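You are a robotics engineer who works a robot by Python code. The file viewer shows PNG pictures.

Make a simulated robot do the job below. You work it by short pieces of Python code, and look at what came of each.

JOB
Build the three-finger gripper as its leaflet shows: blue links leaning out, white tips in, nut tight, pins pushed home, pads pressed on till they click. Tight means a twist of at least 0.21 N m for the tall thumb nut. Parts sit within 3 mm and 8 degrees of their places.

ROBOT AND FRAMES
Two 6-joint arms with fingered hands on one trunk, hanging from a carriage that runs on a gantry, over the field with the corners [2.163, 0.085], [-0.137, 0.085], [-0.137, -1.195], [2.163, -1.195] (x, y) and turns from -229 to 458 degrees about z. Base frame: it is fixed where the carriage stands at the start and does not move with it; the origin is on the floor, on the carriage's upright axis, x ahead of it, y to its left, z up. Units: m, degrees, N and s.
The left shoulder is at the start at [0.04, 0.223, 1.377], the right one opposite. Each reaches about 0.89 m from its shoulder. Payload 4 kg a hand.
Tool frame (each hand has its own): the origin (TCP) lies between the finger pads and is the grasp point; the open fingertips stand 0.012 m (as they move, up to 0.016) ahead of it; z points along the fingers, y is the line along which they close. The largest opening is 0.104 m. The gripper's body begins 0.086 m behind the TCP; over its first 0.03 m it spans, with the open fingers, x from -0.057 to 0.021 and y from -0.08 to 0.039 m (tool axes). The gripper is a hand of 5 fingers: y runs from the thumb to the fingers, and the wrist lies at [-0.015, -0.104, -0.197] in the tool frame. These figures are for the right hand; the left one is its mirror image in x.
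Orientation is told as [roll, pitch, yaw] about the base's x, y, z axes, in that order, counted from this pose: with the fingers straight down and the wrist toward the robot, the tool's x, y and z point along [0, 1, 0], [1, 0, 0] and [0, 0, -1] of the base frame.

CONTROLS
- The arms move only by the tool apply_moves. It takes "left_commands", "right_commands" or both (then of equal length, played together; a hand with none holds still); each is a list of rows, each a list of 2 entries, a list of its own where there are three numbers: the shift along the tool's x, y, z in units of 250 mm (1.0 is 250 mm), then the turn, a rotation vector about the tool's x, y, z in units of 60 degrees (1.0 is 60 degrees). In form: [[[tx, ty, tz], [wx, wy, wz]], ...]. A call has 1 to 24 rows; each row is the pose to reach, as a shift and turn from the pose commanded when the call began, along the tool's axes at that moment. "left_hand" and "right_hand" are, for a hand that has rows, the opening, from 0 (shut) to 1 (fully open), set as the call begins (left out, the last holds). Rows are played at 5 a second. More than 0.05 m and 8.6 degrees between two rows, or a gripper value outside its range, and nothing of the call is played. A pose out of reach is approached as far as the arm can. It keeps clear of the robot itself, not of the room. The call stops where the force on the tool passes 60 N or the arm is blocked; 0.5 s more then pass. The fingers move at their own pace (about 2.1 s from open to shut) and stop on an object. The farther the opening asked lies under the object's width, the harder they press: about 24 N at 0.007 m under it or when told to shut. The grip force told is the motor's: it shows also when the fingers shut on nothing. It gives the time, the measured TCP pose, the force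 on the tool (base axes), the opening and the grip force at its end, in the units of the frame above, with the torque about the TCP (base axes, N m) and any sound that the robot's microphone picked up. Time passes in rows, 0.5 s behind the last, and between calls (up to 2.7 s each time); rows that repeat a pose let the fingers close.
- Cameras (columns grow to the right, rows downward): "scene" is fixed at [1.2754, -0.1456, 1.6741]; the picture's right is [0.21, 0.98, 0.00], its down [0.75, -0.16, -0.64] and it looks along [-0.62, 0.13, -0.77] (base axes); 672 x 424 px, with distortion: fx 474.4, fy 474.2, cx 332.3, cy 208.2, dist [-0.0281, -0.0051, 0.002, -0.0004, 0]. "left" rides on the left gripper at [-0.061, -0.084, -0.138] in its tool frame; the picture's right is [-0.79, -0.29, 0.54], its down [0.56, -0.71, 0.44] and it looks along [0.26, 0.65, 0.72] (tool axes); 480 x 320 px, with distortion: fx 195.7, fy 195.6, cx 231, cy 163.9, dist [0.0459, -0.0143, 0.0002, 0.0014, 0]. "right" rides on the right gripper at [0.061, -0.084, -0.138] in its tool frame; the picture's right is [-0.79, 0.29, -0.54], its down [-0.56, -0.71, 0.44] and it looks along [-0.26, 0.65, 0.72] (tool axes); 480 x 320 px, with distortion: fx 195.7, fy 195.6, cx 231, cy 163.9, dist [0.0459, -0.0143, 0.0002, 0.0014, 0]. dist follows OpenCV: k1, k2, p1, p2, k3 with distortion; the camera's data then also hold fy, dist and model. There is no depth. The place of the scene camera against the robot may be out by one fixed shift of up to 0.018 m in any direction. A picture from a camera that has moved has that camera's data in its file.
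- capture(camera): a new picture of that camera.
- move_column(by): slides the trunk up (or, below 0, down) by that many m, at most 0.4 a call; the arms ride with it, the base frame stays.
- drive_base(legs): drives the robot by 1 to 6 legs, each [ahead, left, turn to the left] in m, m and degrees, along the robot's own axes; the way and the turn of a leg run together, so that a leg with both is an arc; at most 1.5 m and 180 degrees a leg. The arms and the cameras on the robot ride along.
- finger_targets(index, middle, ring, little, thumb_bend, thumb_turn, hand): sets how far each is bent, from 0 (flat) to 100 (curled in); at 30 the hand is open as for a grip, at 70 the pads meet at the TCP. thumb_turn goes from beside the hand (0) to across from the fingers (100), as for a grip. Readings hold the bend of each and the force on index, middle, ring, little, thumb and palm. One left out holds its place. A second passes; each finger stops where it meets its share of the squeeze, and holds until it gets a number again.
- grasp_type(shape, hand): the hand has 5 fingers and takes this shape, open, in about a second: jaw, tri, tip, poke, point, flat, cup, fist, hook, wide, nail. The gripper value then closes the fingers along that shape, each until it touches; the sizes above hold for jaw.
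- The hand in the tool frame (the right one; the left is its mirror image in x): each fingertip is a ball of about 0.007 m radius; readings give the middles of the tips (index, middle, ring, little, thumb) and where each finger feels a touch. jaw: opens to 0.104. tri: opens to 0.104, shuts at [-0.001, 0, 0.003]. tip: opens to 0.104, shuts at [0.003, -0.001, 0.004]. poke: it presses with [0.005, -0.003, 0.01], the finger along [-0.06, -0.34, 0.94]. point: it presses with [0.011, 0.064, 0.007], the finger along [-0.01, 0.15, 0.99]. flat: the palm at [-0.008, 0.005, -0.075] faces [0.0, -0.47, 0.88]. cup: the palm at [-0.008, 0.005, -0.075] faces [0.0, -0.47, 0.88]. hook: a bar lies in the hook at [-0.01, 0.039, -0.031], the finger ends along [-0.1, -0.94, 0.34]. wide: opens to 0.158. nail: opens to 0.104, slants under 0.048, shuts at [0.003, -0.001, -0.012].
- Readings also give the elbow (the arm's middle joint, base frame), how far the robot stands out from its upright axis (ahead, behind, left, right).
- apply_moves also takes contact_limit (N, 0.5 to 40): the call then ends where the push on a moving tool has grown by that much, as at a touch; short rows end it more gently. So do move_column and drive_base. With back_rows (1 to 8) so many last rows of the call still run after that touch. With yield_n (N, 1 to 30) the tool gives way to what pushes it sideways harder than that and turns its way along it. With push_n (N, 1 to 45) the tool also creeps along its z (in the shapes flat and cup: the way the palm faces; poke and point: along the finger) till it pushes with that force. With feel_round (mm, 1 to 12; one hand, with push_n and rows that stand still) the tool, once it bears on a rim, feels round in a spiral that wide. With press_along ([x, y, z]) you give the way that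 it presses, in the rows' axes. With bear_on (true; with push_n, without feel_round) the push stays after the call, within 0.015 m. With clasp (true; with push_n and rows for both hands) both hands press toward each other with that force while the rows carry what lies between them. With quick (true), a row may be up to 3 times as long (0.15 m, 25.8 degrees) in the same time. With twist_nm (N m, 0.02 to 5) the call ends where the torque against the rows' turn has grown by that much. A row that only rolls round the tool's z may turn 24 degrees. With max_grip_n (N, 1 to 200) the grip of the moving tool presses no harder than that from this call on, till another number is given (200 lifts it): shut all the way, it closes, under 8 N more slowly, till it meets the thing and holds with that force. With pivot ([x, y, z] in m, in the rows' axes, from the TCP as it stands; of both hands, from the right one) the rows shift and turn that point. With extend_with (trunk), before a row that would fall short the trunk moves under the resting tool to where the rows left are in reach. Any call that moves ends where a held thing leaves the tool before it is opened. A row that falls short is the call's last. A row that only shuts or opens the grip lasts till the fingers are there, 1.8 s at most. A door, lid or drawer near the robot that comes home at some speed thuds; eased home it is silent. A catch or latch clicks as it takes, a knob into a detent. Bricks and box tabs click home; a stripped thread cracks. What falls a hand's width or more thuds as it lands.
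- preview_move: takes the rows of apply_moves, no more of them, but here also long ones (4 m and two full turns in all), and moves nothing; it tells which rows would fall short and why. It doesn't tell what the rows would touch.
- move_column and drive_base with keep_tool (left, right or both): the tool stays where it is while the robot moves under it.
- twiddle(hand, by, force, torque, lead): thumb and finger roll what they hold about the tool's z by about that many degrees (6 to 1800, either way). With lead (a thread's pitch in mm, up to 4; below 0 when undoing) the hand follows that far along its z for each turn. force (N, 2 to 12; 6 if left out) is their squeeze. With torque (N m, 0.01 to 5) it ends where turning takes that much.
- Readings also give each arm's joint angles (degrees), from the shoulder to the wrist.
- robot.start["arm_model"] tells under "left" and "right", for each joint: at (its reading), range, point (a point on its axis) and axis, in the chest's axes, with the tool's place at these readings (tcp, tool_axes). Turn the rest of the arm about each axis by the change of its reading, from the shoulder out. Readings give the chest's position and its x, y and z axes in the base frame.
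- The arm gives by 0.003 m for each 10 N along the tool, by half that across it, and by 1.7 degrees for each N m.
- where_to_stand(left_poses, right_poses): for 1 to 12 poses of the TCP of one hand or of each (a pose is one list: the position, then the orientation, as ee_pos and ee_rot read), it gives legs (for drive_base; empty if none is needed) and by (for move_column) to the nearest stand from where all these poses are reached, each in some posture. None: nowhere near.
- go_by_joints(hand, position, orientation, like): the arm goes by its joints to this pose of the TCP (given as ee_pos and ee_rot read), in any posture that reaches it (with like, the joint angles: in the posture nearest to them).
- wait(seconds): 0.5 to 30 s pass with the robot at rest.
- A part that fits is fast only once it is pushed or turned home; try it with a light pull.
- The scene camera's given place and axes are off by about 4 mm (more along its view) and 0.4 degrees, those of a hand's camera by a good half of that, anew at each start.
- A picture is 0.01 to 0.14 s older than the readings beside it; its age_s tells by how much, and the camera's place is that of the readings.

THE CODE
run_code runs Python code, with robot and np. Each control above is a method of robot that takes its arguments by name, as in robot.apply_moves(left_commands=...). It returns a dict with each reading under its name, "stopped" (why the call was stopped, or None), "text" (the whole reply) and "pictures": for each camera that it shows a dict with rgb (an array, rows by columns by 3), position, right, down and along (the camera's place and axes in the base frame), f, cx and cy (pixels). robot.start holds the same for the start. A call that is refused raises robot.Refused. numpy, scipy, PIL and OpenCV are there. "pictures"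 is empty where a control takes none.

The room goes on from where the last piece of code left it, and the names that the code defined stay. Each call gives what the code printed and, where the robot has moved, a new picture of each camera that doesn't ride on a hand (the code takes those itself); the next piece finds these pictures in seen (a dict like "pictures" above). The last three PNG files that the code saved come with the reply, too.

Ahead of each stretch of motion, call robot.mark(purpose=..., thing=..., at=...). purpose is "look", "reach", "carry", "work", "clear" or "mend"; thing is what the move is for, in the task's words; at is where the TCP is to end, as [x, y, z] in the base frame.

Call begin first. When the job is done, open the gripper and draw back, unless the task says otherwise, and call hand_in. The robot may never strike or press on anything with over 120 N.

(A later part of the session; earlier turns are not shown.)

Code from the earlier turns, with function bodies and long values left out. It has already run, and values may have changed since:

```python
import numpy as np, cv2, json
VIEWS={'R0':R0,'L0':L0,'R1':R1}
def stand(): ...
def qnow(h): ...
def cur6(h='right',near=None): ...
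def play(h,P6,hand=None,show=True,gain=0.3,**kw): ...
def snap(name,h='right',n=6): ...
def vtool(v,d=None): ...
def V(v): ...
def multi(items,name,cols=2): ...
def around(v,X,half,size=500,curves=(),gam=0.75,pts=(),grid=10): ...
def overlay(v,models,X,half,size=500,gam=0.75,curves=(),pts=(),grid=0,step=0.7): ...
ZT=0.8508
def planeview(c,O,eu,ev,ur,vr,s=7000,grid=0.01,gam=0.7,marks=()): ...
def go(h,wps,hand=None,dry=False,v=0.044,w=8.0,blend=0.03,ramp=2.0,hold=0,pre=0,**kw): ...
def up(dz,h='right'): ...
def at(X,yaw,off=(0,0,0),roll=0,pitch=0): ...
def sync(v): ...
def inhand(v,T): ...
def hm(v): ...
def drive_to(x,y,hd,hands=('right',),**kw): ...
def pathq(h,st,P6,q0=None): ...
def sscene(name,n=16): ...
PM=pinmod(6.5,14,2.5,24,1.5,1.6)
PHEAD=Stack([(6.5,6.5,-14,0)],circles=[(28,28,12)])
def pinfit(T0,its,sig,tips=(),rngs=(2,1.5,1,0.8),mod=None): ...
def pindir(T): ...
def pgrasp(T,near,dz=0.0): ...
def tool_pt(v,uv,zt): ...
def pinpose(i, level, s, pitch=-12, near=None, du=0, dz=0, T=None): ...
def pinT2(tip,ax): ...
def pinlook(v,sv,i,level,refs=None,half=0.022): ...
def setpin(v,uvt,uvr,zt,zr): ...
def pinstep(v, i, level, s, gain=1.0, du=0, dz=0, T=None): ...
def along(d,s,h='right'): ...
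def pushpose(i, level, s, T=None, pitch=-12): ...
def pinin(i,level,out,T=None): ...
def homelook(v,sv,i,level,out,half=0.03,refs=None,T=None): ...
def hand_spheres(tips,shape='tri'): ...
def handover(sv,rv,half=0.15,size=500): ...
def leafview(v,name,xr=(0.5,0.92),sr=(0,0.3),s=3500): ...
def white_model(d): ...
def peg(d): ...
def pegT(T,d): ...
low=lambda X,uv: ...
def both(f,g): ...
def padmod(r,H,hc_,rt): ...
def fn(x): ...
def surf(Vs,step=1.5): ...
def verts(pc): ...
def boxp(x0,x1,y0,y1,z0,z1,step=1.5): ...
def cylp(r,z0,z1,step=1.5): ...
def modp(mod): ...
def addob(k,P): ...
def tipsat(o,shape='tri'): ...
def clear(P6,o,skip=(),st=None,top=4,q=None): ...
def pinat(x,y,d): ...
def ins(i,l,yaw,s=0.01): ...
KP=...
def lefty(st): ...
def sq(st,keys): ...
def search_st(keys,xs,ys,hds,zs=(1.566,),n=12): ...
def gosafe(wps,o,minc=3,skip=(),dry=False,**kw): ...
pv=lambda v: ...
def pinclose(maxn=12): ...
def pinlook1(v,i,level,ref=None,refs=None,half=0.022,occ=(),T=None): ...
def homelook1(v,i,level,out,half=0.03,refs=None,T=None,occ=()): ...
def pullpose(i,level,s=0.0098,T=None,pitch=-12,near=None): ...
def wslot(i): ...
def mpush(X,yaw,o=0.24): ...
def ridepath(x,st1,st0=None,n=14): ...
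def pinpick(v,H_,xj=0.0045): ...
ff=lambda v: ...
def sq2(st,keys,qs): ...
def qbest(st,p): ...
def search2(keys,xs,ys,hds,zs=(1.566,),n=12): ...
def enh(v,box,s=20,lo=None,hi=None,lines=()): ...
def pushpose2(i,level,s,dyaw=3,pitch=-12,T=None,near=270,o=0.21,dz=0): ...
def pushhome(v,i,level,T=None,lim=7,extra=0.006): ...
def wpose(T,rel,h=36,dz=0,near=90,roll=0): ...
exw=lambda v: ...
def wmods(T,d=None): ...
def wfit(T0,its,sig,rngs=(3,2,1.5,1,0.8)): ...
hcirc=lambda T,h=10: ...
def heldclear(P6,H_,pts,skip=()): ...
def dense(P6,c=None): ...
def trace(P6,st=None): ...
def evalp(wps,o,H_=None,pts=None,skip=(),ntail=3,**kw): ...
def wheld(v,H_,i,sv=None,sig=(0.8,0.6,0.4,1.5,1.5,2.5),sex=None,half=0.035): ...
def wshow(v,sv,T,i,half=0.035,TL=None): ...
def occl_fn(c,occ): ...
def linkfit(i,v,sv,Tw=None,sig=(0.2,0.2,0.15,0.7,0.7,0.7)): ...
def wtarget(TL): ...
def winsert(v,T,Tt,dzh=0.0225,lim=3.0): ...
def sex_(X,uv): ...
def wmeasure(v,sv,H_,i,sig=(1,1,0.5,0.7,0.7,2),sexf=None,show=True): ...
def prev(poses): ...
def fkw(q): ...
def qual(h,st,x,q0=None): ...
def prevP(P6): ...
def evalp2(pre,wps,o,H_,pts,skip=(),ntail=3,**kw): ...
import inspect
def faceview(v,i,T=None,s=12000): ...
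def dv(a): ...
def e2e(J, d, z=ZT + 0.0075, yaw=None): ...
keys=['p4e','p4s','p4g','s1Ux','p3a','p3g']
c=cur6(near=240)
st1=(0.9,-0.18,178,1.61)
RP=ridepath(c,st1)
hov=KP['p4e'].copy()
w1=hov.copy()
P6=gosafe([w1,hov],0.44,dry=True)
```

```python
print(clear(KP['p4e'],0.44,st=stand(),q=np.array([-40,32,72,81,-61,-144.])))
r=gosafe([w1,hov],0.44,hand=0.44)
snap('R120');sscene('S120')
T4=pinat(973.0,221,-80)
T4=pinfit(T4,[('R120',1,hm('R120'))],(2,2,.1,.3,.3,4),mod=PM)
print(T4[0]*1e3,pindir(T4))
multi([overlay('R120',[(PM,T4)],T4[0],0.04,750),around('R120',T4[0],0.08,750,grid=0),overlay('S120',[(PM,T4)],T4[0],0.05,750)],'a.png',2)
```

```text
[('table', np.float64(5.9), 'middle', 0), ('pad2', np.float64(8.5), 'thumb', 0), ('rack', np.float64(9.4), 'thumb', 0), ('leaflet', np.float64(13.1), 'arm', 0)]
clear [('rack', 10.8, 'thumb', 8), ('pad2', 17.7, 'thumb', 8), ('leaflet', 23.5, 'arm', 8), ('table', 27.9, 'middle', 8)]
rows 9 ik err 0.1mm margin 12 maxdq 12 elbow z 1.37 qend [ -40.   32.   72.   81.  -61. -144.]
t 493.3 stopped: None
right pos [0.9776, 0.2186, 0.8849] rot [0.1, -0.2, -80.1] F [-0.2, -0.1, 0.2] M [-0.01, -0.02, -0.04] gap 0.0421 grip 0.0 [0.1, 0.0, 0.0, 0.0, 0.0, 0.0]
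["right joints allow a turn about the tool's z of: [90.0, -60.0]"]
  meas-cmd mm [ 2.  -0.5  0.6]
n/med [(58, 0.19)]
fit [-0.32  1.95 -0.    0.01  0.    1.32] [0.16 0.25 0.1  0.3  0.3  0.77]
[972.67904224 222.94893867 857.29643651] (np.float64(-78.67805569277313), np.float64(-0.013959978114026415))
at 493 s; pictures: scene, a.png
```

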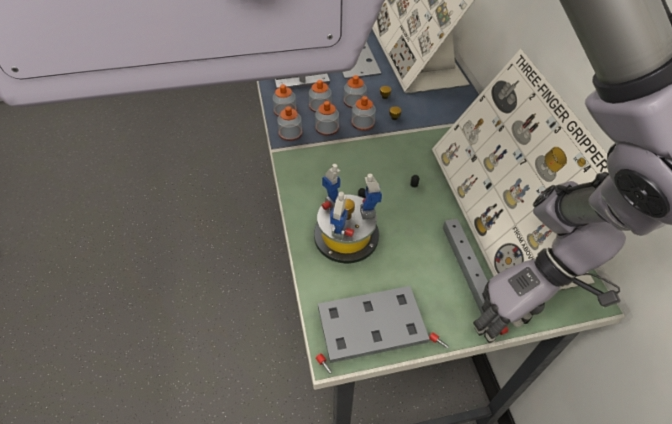

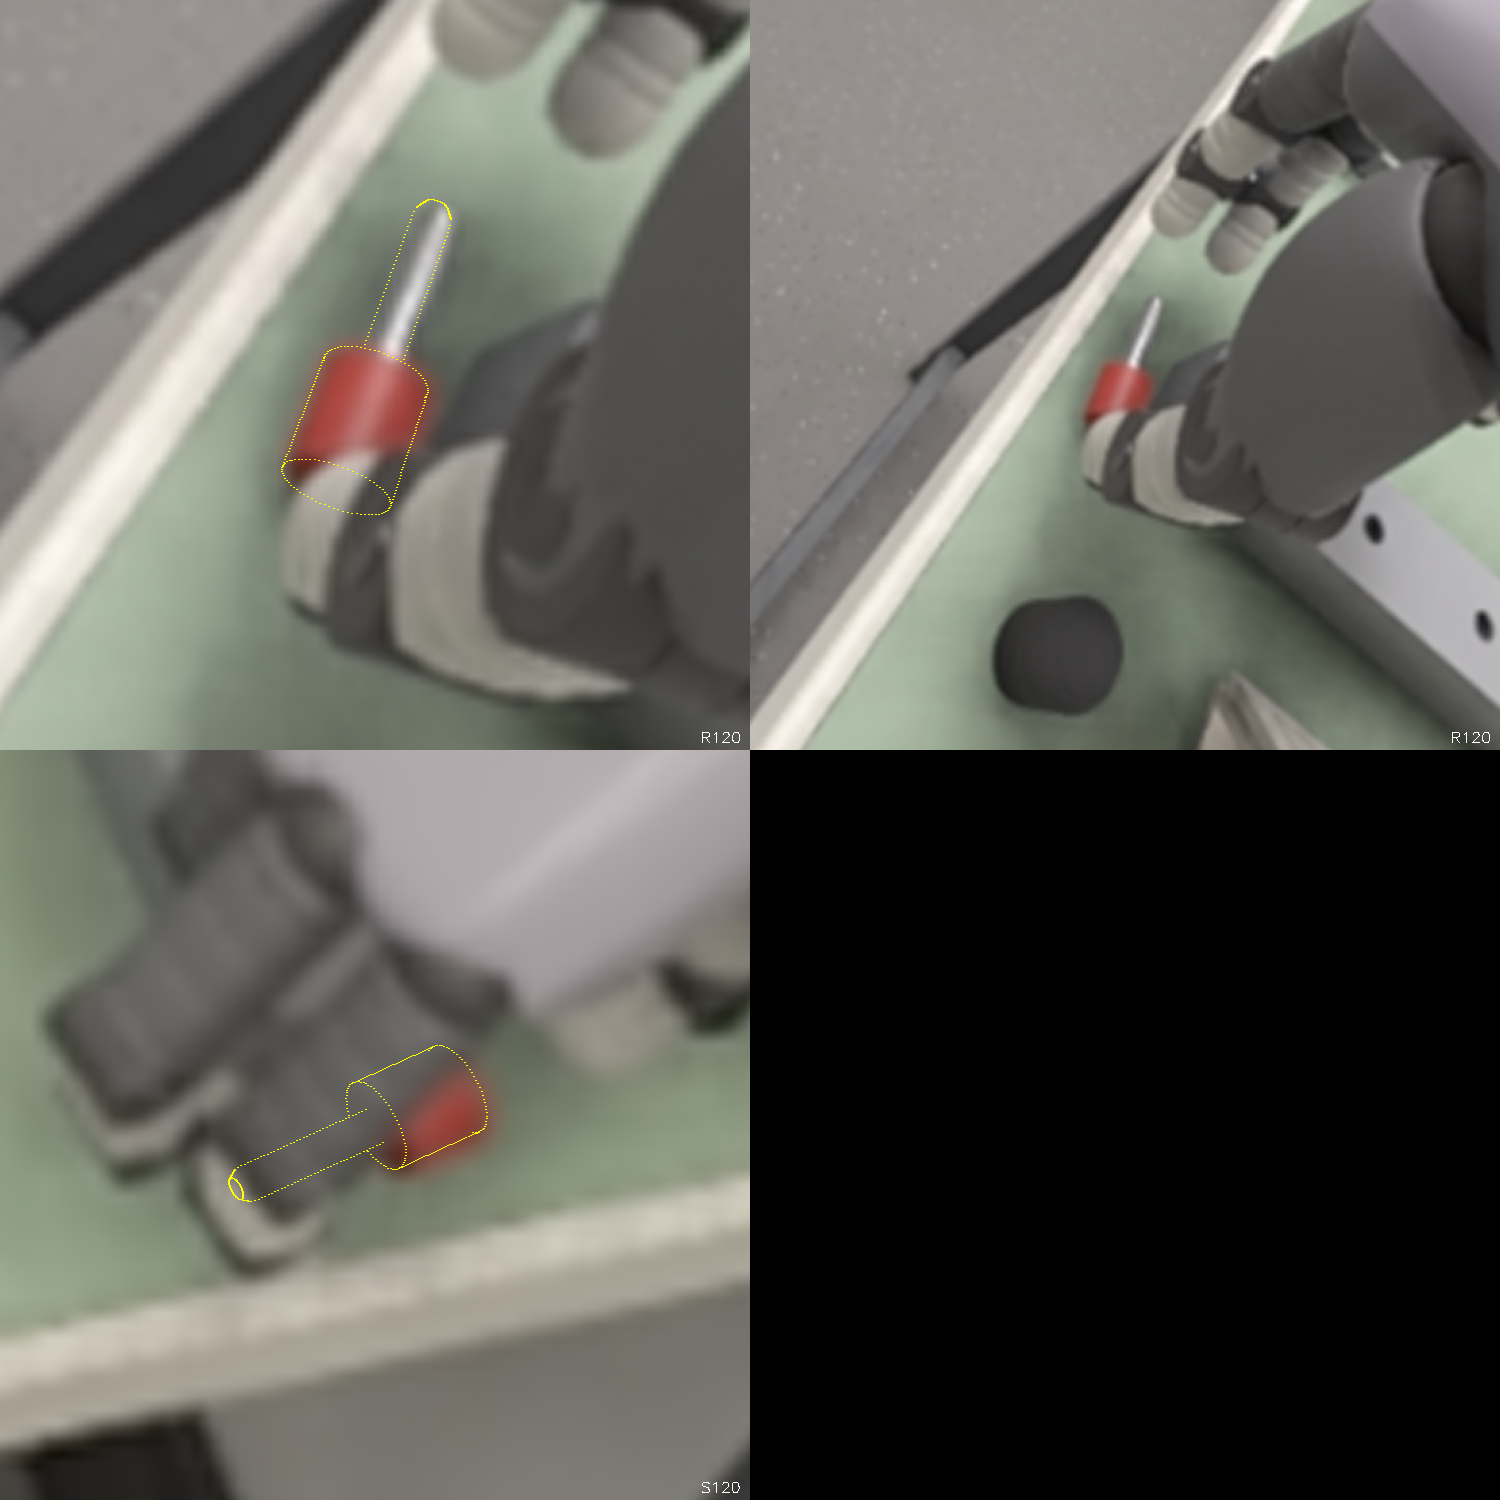

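```python
print(PM if not callable(PM) else 'fn')
try:
    for pc in PM: 
        a=np.array(pc if not isinstance(pc,dict) else pc['V']);print(a.shape,np.hypot(a[:,0],a[:,1]).round(1).max(),a[:,2].min(),a[:,2].max())
except Exception as e: print(e,type(PM[0]))
print(np.array(VIEWS['R120']['tips'])*1e3)
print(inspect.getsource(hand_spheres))
```

```text
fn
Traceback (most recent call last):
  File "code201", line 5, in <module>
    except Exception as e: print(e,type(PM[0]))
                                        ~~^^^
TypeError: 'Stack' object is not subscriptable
at 493 s; pictures: none, as the robot has not moved
```

```python
print(PM.__dict__)
print(np.array(VIEWS['R120']['tips'])*1e3)
d4=dv(-78.7);n4=dv(11.3)
multi([planeview(V('R120'),T4[0],n4,-d4,(-0.02,0.02),(-0.032,0.018),s=15000,grid=0.002,gam=1.0),planeview(V('S119'),T4[0],n4,-d4,(-0.02,0.02),(-0.032,0.018),s=15000,grid=0.002,gam=1.0)],'a.png',2)
```

```text
{'segs': [(6.5, 6.5, -14, 0), (2.5, 2.5, 0, 22.5), (2.5, 1.6, 22.5, 24)], 'n': 24, 'circles': [(28, 28, 12), (0, 0, 14), (0, 8, 2)]}
[[  7.9  30.8   3.3]
 [ -9.9  30.1   3.8]
 [-26.1  -6.8 -55.2]
 [-42.2 -10.2 -61.4]
 [ -0.5 -30.6   4.8]]
at 493 s; pictures: a.png
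```

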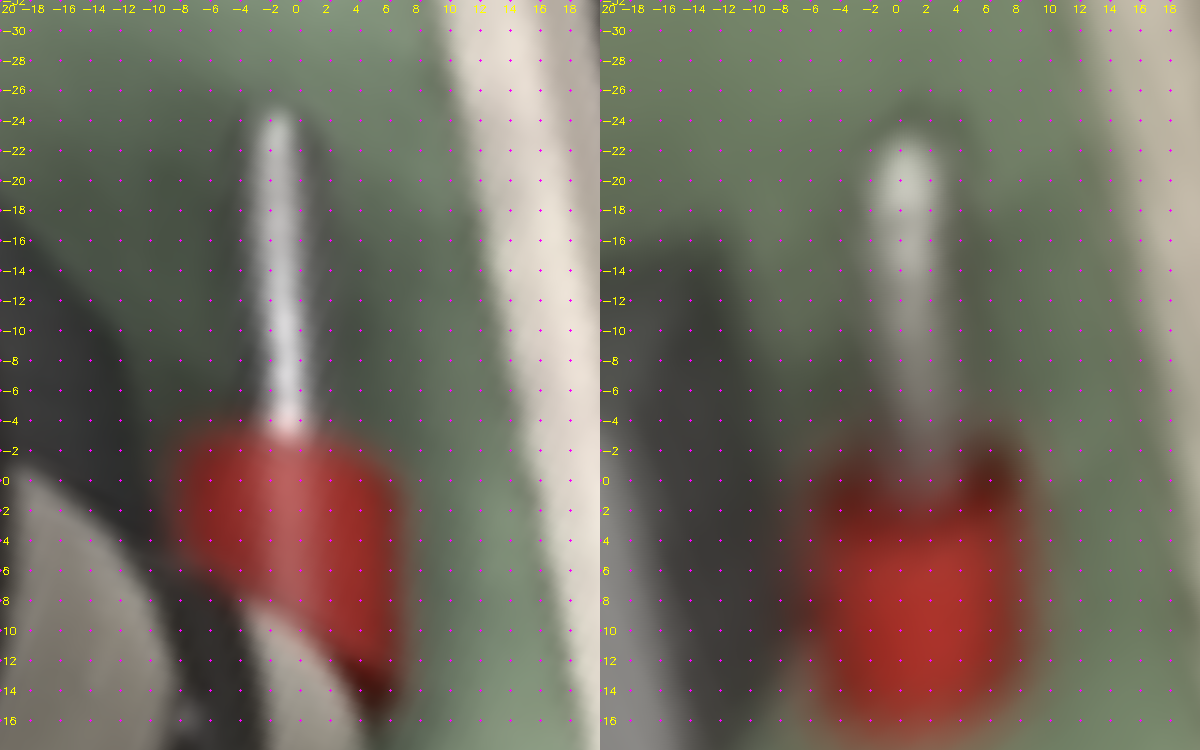

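```python
d4=pindir(T4)[0]-1.0
g=e2e(T4[0][:2],d4,yaw=d4%360);g=at(np.r_[T4[0][:2],ZT+0.0105]+dv(d4)*0.003,d4%360,(-0.0011,0,0.004),pitch=1.0)
robot.mark(purpose='reach',thing='pin',at=[float(x) for x in g[:3]])
sync('R120')
r=go('right',[g],v=0.006,ramp=1,hand=0.40,contact_limit=4)
snap('R121')
T4b=pinfit(T4,[('R121',1,hm('R121'))],(1,1,.1,.3,.3,2),mod=PM)
H_=inhand('R121',T4b);print(H_[0]*1e3,H_[1][:,2]);print(np.array(VIEWS['R121']['tips'])[[0,1,4]]*1e3)
multi([overlay('R121',[(PM,T4b)],T4[0],0.04,750),around('R121',T4[0],0.04,750,grid=0)],'a.png',2)
```

```text
rows 5 ik err 0.1mm margin 25 maxdq 2 elbow z 1.35 qend [ -36.   30.   66.   79.  -61. -147.]
t 494.8 stopped: None
right pos [0.9757, 0.2189, 0.8651] rot [0.2, 1.0, -79.9] F [-0.5, -0.8, 1.2] M [0.01, 0.0, 0.01] gap 0.041 grip 0.1 [0.1, 0.0, 0.0, 0.0, 0.1, 0.0]
["right joints allow a turn about the tool's z of: [90.0, -60.0]"]
  meas-cmd mm [ 1.4 -1.2 -0.2]
n/med [(58, 0.16)]
fit [ 0.94 -0.75 -0.    0.03  0.01 -0.3 ] [0.15 0.26 0.1  0.3  0.3  0.8 ]
[-1.42150403 -3.44786499  7.66024957] [ 0.01400352  0.99976889 -0.01631129]
[[  7.9  27.6   3.9]
 [-10.   28.2   3.7]
 [  0.1 -29.2   4.1]]
at 495 s; pictures: scene, a.png
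```

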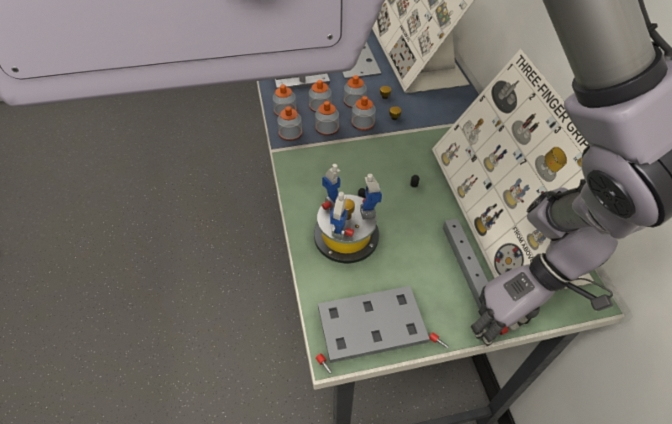

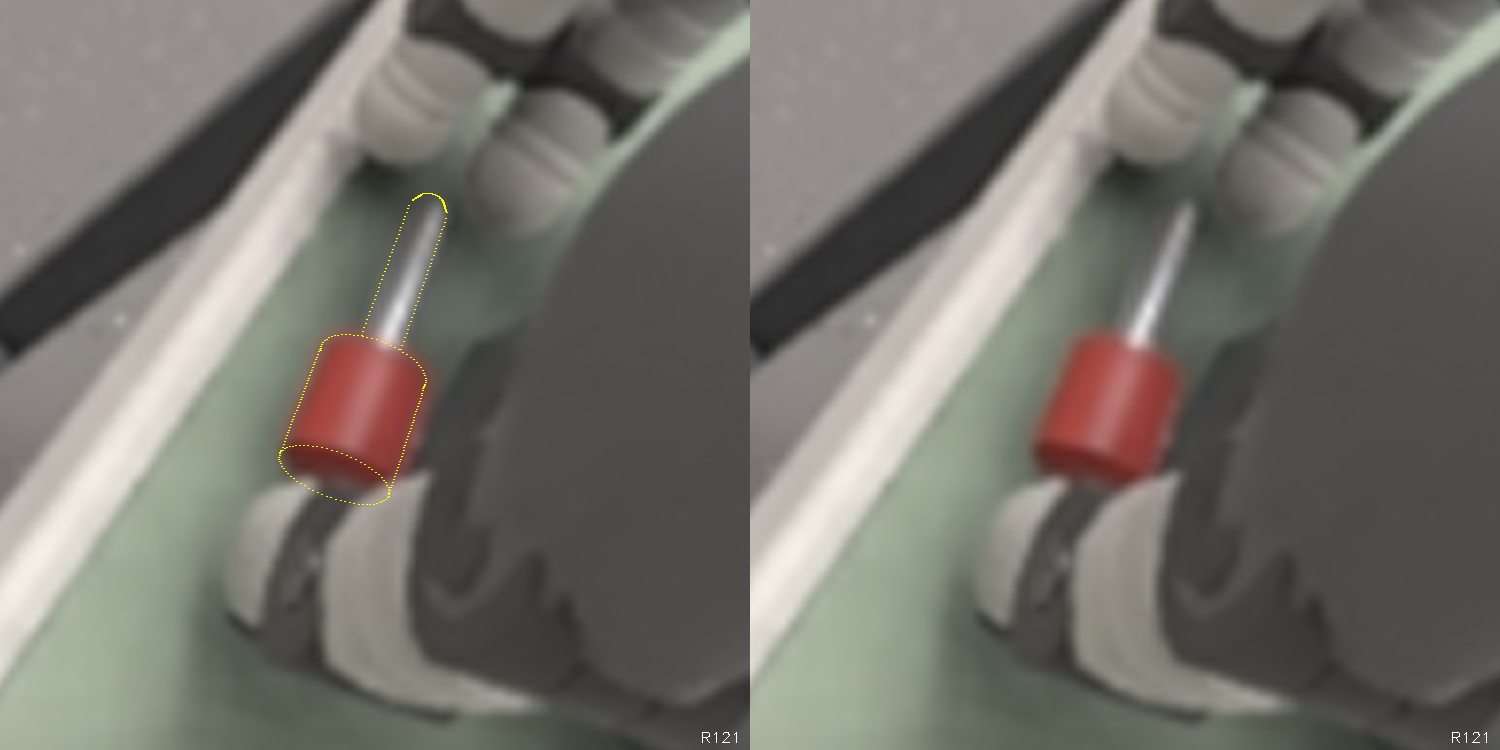

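```python
sync('R121');c=cur6()
r=play('right',[c]*4,push_n=3)
r=play('right',[cur6()]*5,hand=0.22,push_n=3,max_grip_n=4);print(np.array(r['right_fingertips'])[[0,1,4]]*1e3)
snap('R122')
T4c=pinfit(T4b,[('R122',1,hm('R122'))],(1,1,.3,2,2,2),mod=PM)
H_=inhand('R122',T4c);print(H_[0]*1e3,H_[1][:,2])
multi([overlay('R122',[(PM,T4c)],T4[0],0.04,750),around('R122',T4[0],0.04,750,grid=0)],'a.png',2)
```

```text
t 495.8 stopped: None
right pos [0.9762, 0.2194, 0.8624] rot [0.3, 0.9, -79.9] F [1.3, -0.5, 1.2] M [-0.03, -0.03, 0.05] gap 0.0412 grip 0.1 [0.0, 1.8, 0.0, 0.1, 0.0, 0.0]
["right joints allow a turn about the tool's z of: [90.0, -50.0]"]
t 497.4 stopped: None
right pos [0.9753, 0.2185, 0.8614] rot [0.3, 0.6, -79.9] F [0.5, -1.1, 3.0] M [-0.04, -0.03, -0.02] gap 0.0237 grip 3.7 [3.6, 0.8, 0.2, 0.0, 0.9, 0.0]
["right joints allow a turn about the tool's z of: [90.0, -50.0]"]
[[  6.6  18.9   3.2]
 [ -9.4  17.8   2.9]
 [  0.2 -15.3   2.6]]
n/med [(15, 0.4)]
fit [-0.1  -0.23  0.01  0.19  0.04  0.29] [0.37 0.7  0.3  1.95 2.   1.82]
[-1.18505732 -3.68165346  4.24464004] [ 0.01999995  0.99976254 -0.00865215]
at 497 s; pictures: scene, a.png
```

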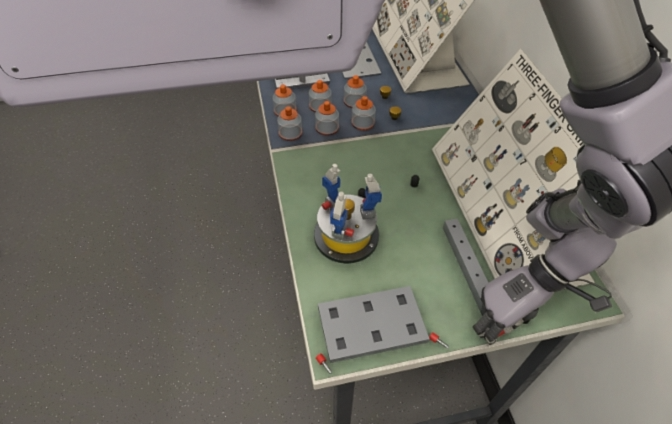

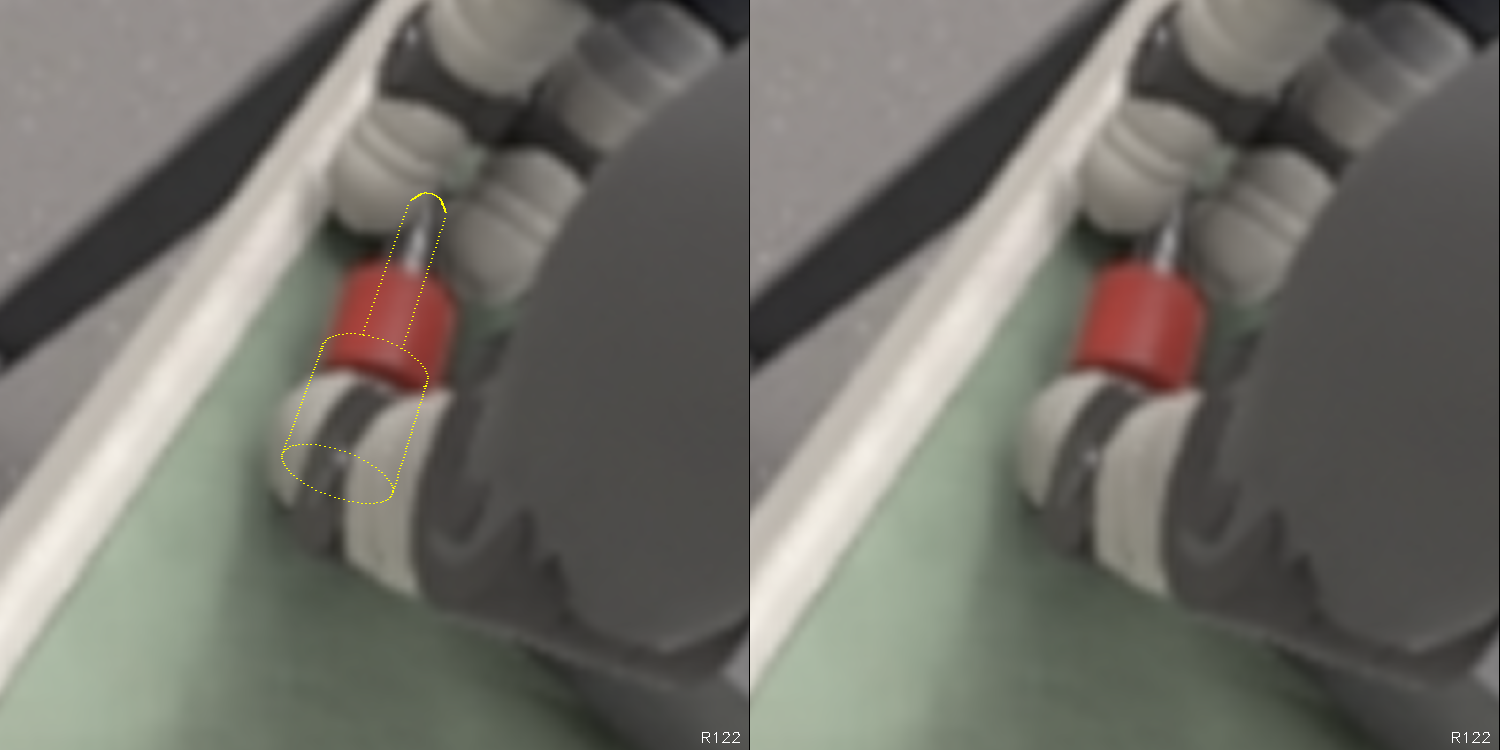

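```python
robot.mark(purpose='carry',thing='pin',at=[0.915,0.155,0.862])
sync('R122');c=cur6()
P=[c+np.array([0,-0.004*k,0.0003,0,0,0]) for k in (1,2,3,3.6,4,4)]
r=play('right',P,hand=0.0,max_grip_n=6);print(np.array(r['right_fingertips'])[[0,1,4]]*1e3)
snap('R123')
t,R=vtool('R123');tp=np.array(VIEWS['R123']['tips'])
T0=pinT2(t+R@np.array([-0.0012,tp[4][1]+0.021,0.004]),R[:,1])
T4c=pinfit(T0,[('R123',1,hm('R123'))],(1,2,.5,3,3,3),mod=PHEAD)
H_=inhand('R123',T4c);print(H_[0]*1e3,H_[1][:,2])
multi([overlay('R123',[(PM,T4c)],t,0.04,750),around('R123',t,0.04,750,grid=0)],'a.png',2)
```

```text
t 498.8 stopped: None
right pos [0.9738, 0.205, 0.862] rot [0.2, 0.8, -79.8] F [-1.1, -0.3, 1.1] M [-0.02, -0.03, 0.04] gap 0.0212 grip 5.8 [1.5, 1.3, 0.0, 0.0, 1.4, 0.0]
["right joints allow a turn about the tool's z of: [90.0, -60.0]"]
  meas-cmd mm [-1.5  2.5  0.2]
[[  6.9  16.    3.4]
 [ -9.4  15.2   3.2]
 [  0.5 -11.3   1.6]]
n/med [(2, 0.32)]
fit [-0.02 -0.14  0.    0.03  0.    0.02] [0.99 1.29 0.5  2.99 3.   3.  ]
[ -1.24047151 -14.16971595   3.99294784] [3.77363660e-04 9.99999827e-01 4.50350179e-04]
at 499 s; pictures: scene, a.png
```

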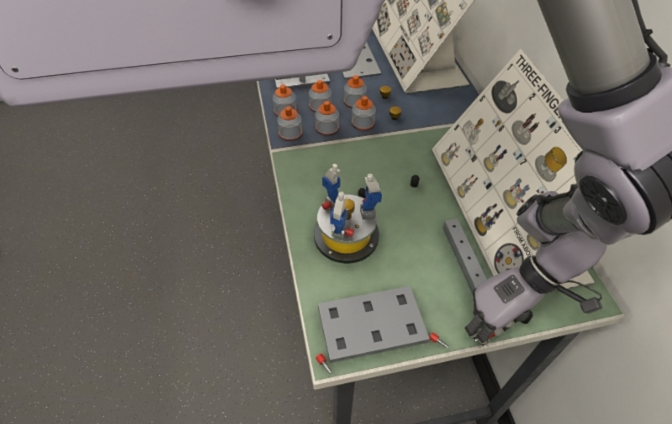

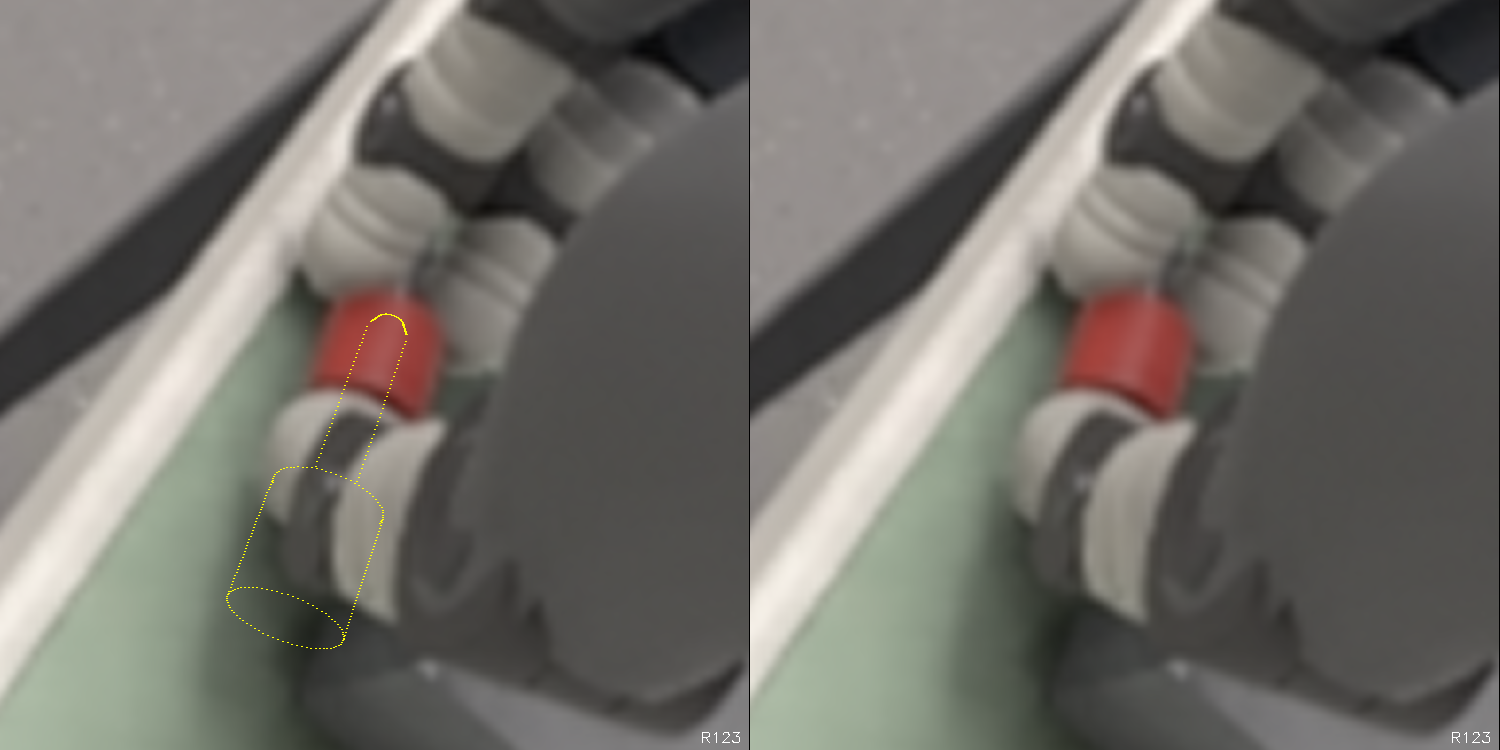

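```python
sync('R123');c=cur6(near=280)
w1=c.copy();w1[:3]=[0.9742,0.172,c[2]+0.003]
w2=at([0.915,0.148,0],315,(-0.0012,0.0095,0.004),pitch=1.0);w2[2]=c[2]+0.003
w2b=w2.copy();w2b[2]=c[2]+0.0005
w2[:2]+=[0.008,0.001];w2[5]-=4
r=gosafe([w1,w2,w2b],0.13,minc=0.5,v=0.012,w=5,blend=0.015)
snap('R124');t,R=vtool('R124')
multi([around('R124',t,0.04,750,grid=0)],'a.png',1)
```

```text
clear [('rack', -1.6, 'thumb', 1), ('table', 4.9, 'middle', 0), ('tray', 29.6, 'middle', 10), ('leaflet', 32.0, 'arm', 0)]
Traceback (most recent call last):
  File "code206", line 6, in <module>
    r=gosafe([w1,w2,w2b],0.13,minc=0.5,v=0.012,w=5,blend=0.015)
  File "code102", line 7, in gosafe
    assert cl[0][1]>=minc,'clearance'
           ^^^^^^^^^^^^^^
AssertionError: clearance
at 499 s; pictures: none, as the robot has not moved
```

```python
w0=c.copy();w0[:3]+=[0.0025,-0.002,0.004]
w1=c.copy();w1[:3]=[0.976,0.172,c[2]+0.005]
r=gosafe([w0,w1,w2,w2b],0.13,minc=-1.7,v=0.012,w=5,blend=0.015,contact_limit=5)
snap('R124');t,R=vtool('R124')
multi([around('R124',t,0.04,750,grid=0)],'a.png',1)
```

```text
clear [('rack', 0.9, 'thumb', 2), ('table', 5.0, 'middle', 10), ('tray', 29.6, 'middle', 10), ('leaflet', 32.4, 'arm', 0)]
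rows 11 ik err 0.1mm margin 20 maxdq 5 elbow z 1.31 qend [ -29.   16.   76.   41.  -79. -152.]
t 503.3 stopped: None
right pos [0.9087, 0.1564, 0.8635] rot [-0.2, 0.9, -45.3] F [-0.1, -0.6, 3.1] M [-0.06, -0.05, 0.03] gap 0.0134 grip 6.4 [3.7, 3.7, 0.1, 0.0, 4.4, 0.0]
["right joints allow a turn about the tool's z of: [130.0, -30.0]"]
  meas-cmd mm [-0.5  0.9  1.4]
at 503 s; pictures: scene, a.png
```

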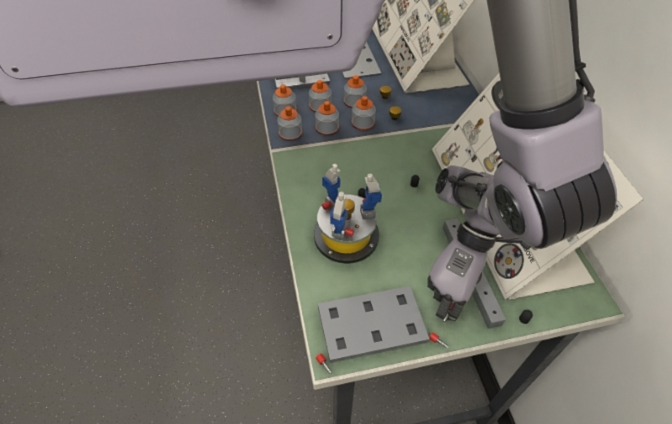

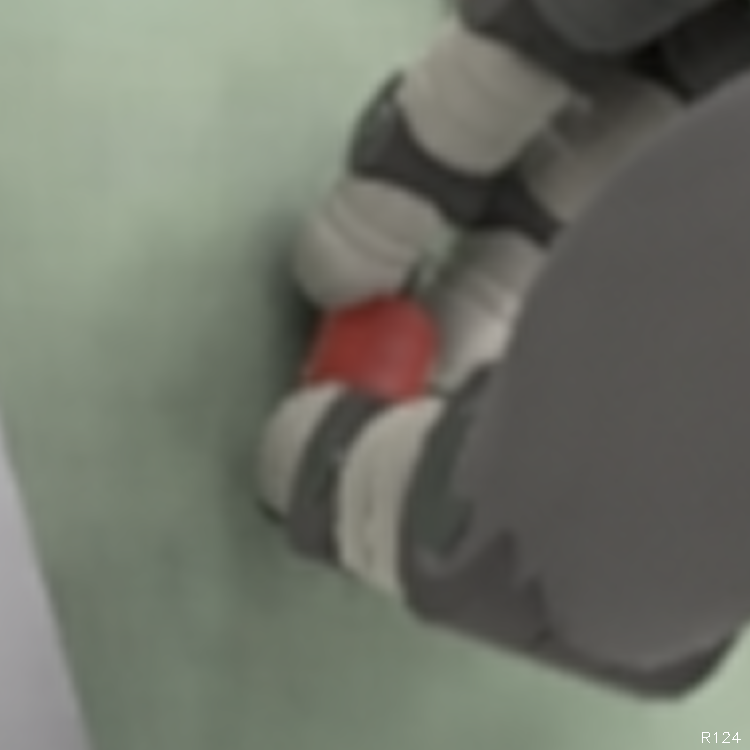

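```python
sscene('S124');t,R=vtool('R124');print(np.array(VIEWS['R124']['tips'])[[0,1,4]]*1e3)
T1=pinT2(t+R@np.array([-0.0012,0.033,0.004]),R[:,1])
multi([overlay('S124',[(PM,T1)],t,0.04,750),around('S124',t,0.04,750,grid=0),overlay('R124',[(PM,T1)],t,0.03,750),around('R124',t,0.03,750,grid=0)],'a.png',2)
```

```text
[[  6.9  15.4   4.6]
 [ -9.7  13.7   4.2]
 [  0.8 -10.6   2.3]]
at 503 s; pictures: a.png
```

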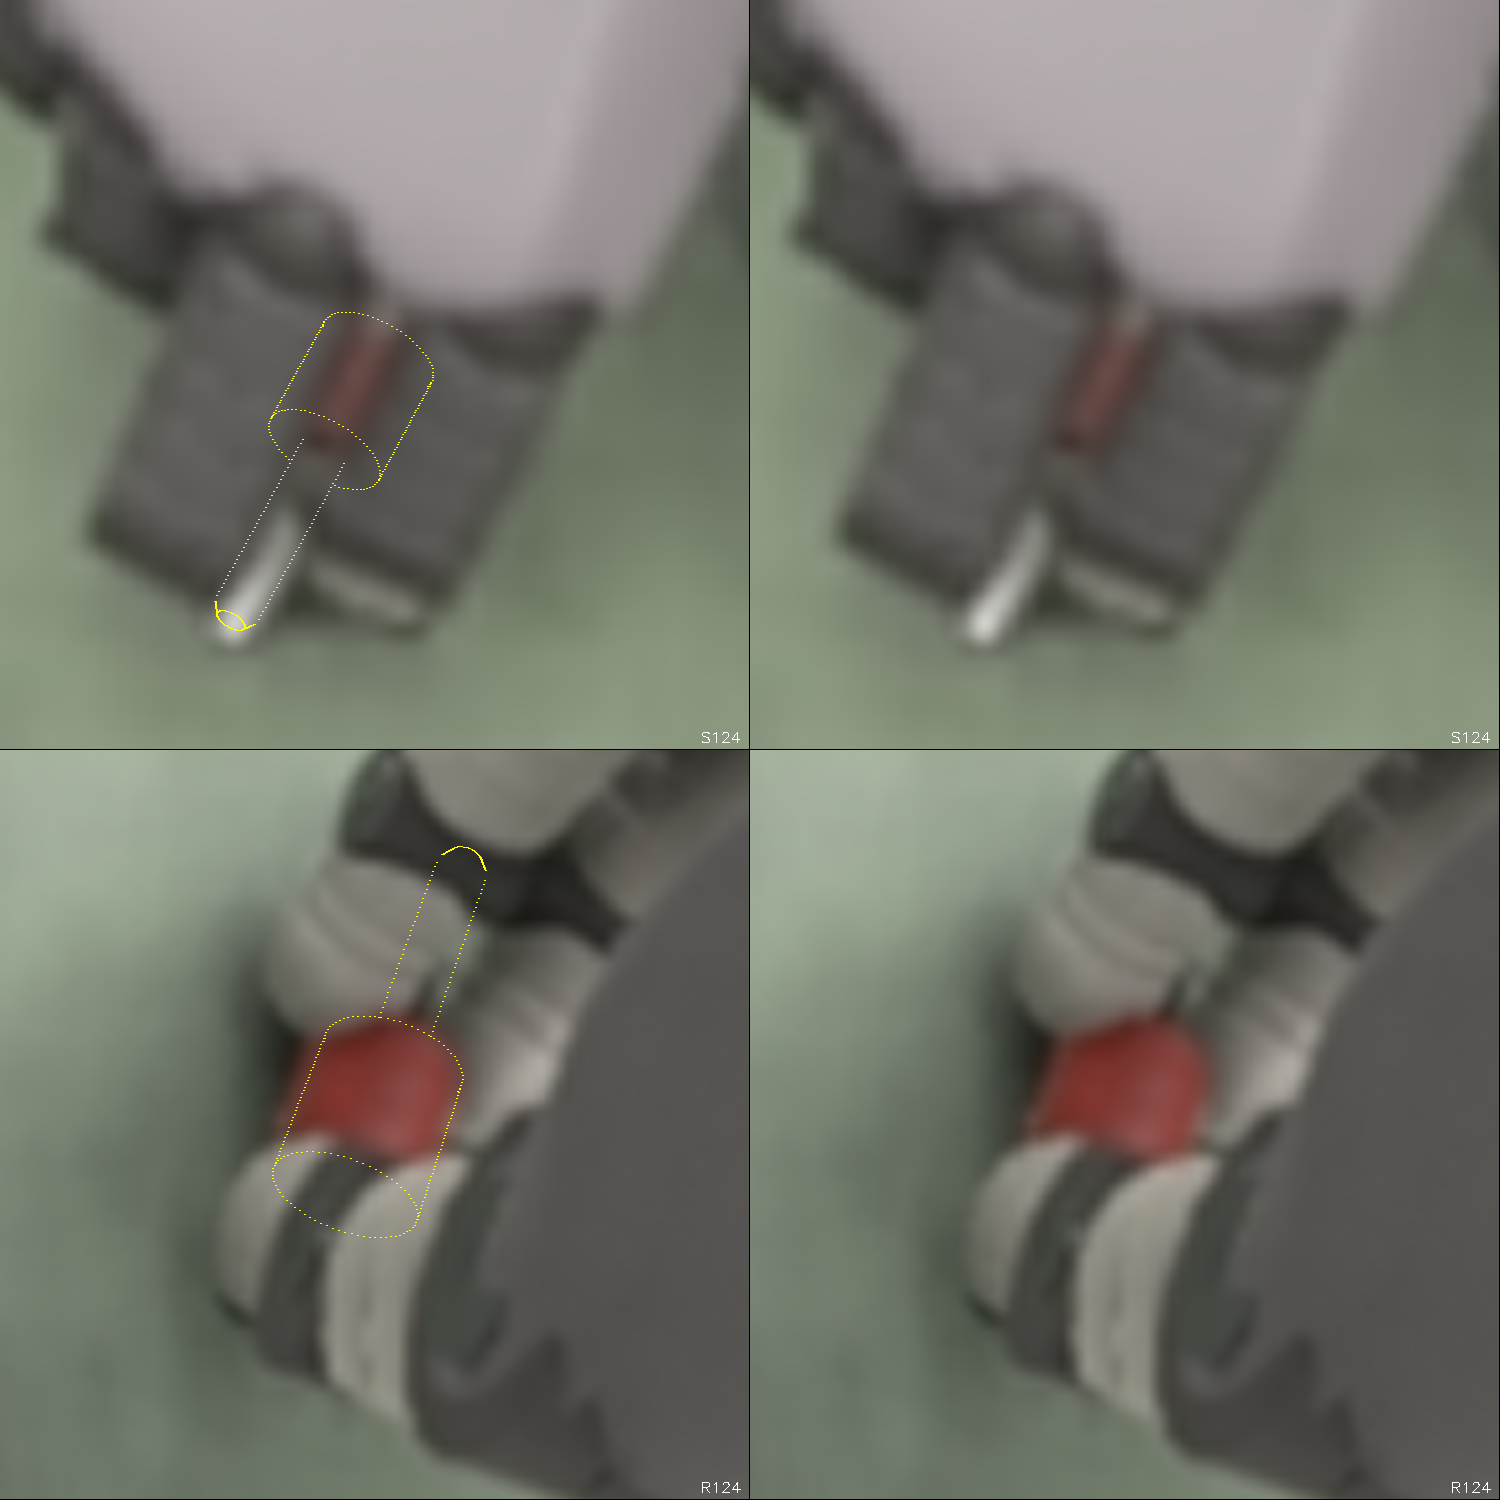

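```python
c=cur6();robot.mark(purpose='clear',thing='pin',at=[float(c[0]),float(c[1]),float(c[2]+0.02)])
sync('R124')
r=play('right',[cur6()]*4,hand=0.58,gain=0)
snap('R125');t,R=vtool('R125');print(np.array(VIEWS['R125']['tips'])[[0,1,4]]*1e3)
T0=pinat(*(t+R@np.array([-0.0012,0.010,0.004]))[:2]*1e3,315)
multi([overlay('R125',[(PM,T0)],t,0.05,750),around('R125',t,0.05,750,grid=0)],'a.png',2)
```

```text
t 506.0 stopped: None
right pos [0.9089, 0.1564, 0.8637] rot [-0.1, 0.7, -45.2] F [0.0, 0.8, 2.2] M [-0.08, -0.06, 0.03] gap 0.0599 grip 0.0 [0.1, 2.7, 0.0, 0.0, 0.0, 0.0]
["right joints allow a turn about the tool's z of: [130.0, -30.0]"]
  meas-cmd mm [-0.3  0.4  0.4]
[[  8.5  36.8   3.3]
 [ -9.7  36.6   3.5]
 [  1.  -38.    3.7]]
at 506 s; pictures: scene, a.png
```

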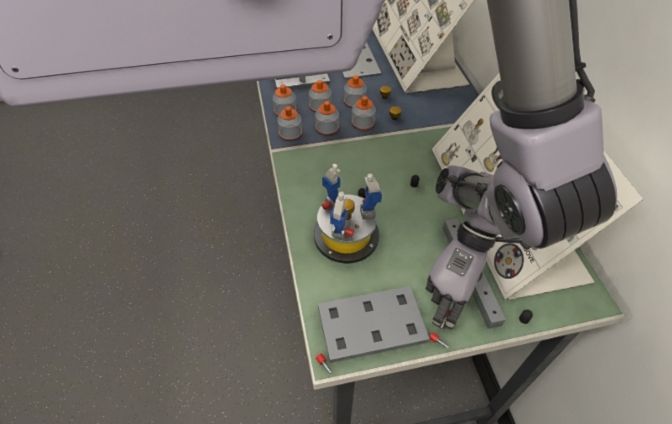

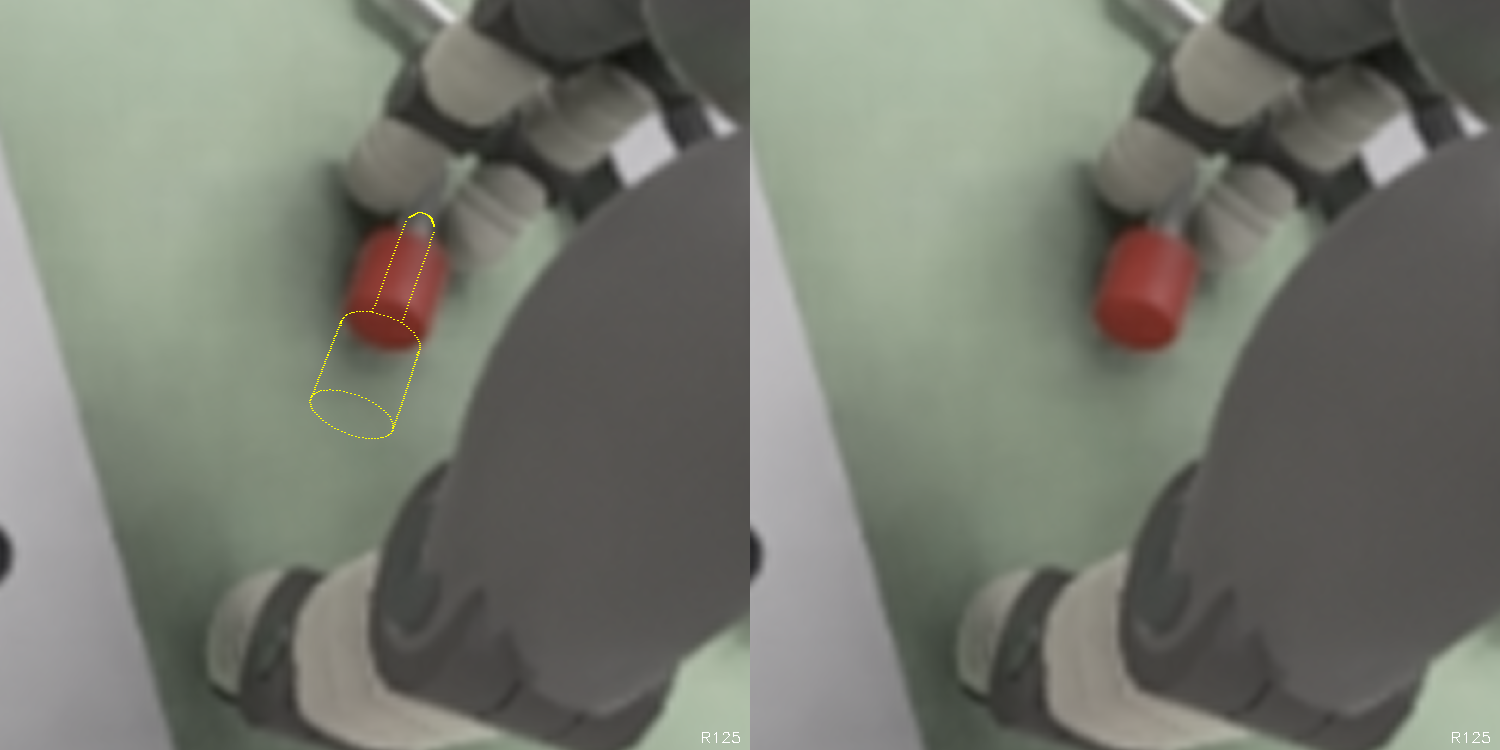

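```python
r=play('right',[up(z) for z in (0.002,0.005,0.009,0.014,0.018)],gain=0)
snap('R126');sscene('S126');t,R=vtool('R126')
T0=pinat(*(t+R@np.array([-0.0012,0.030,0.004]))[:2]*1e3,315)
multi([overlay('R126',[(PM,T0)],T0[0],0.05,750),around('R126',T0[0],0.05,750,grid=0)],'a.png',2)
```

```text
t 507.4 stopped: None
right pos [0.9084, 0.1554, 0.879] rot [-0.1, 0.9, -45.3] F [-0.9, 0.3, -0.1] M [0.0, -0.01, 0.02] gap 0.0603 grip 0.2 [0.0, 0.0, 0.0, 0.1, 0.0, 0.0]
["right joints allow a turn about the tool's z of: [120.0, -30.0]"]
  meas-cmd mm [-0.8 -0.6 -2.3]
at 507 s; pictures: scene, a.png
```

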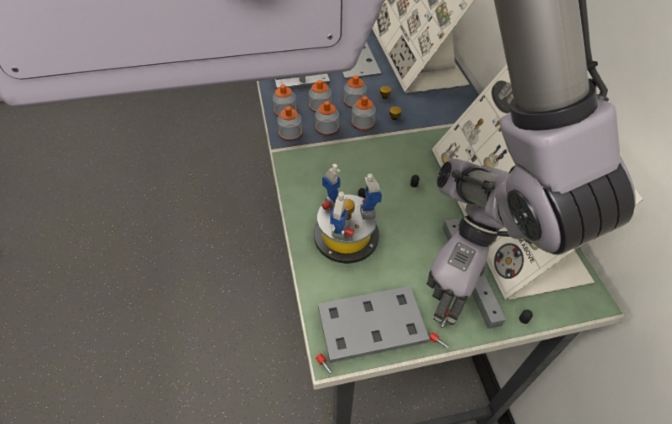

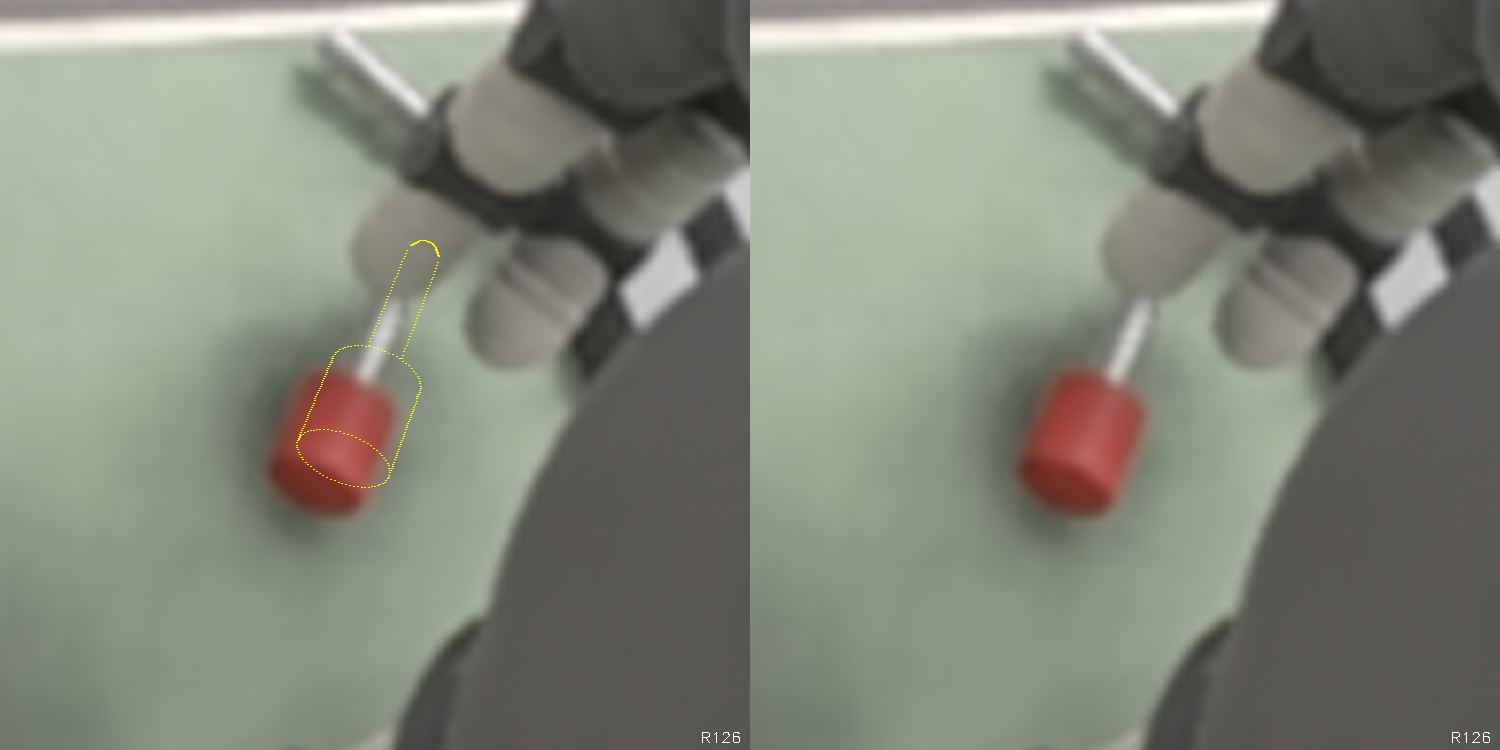

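```python
T0=pinat(*(t+R@np.array([0.001,0.025,0.004]))[:2]*1e3,315)
Tq=pinfit(T0,[('R126',1,hm('R126'))],(3,3,.1,.3,.3,4),mod=PM,rngs=(3,2,1.5,1,0.8));print(Tq[0]*1e3,pindir(Tq))
g=pgrasp(Tq,225);h1=g.copy();h1[2]+=0.021;h2=g.copy();h2[2]+=0.012
P6=gosafe([h1,h2],0.4,dry=True,blend=0.008);print(pathq('right',stand(),P6,qnow('right')));prevP(P6)
multi([overlay('R126',[(PM,Tq)],T0[0],0.04,750),overlay('S126',[(PM,Tq)],T0[0],0.04,750)],'a.png',2)
```

```text
n/med [(76, 0.17)]
fit [-0.4   0.96  0.    0.01  0.01  0.57] [0.17 0.21 0.1  0.3  0.3  0.9 ]
[927.04183042 139.85824877 857.30069615] (np.float64(-44.42929104964859), np.float64(-0.010713233499154718))
clear [('table', 17.4, 'middle', 12), ('tray', 18.2, 'index', 12), ('rack', 18.5, 'thumb', 3), ('leaflet', 75.0, 'cam', 0)]
rows 13 ik err 0.0mm margin 18 maxdq 6 elbow z 1.32 qend [ -46.   25.   80.  102.  -32. -117.]
(16, 6)
preview: every row is in reach
at 507 s; pictures: scene, a.png
```

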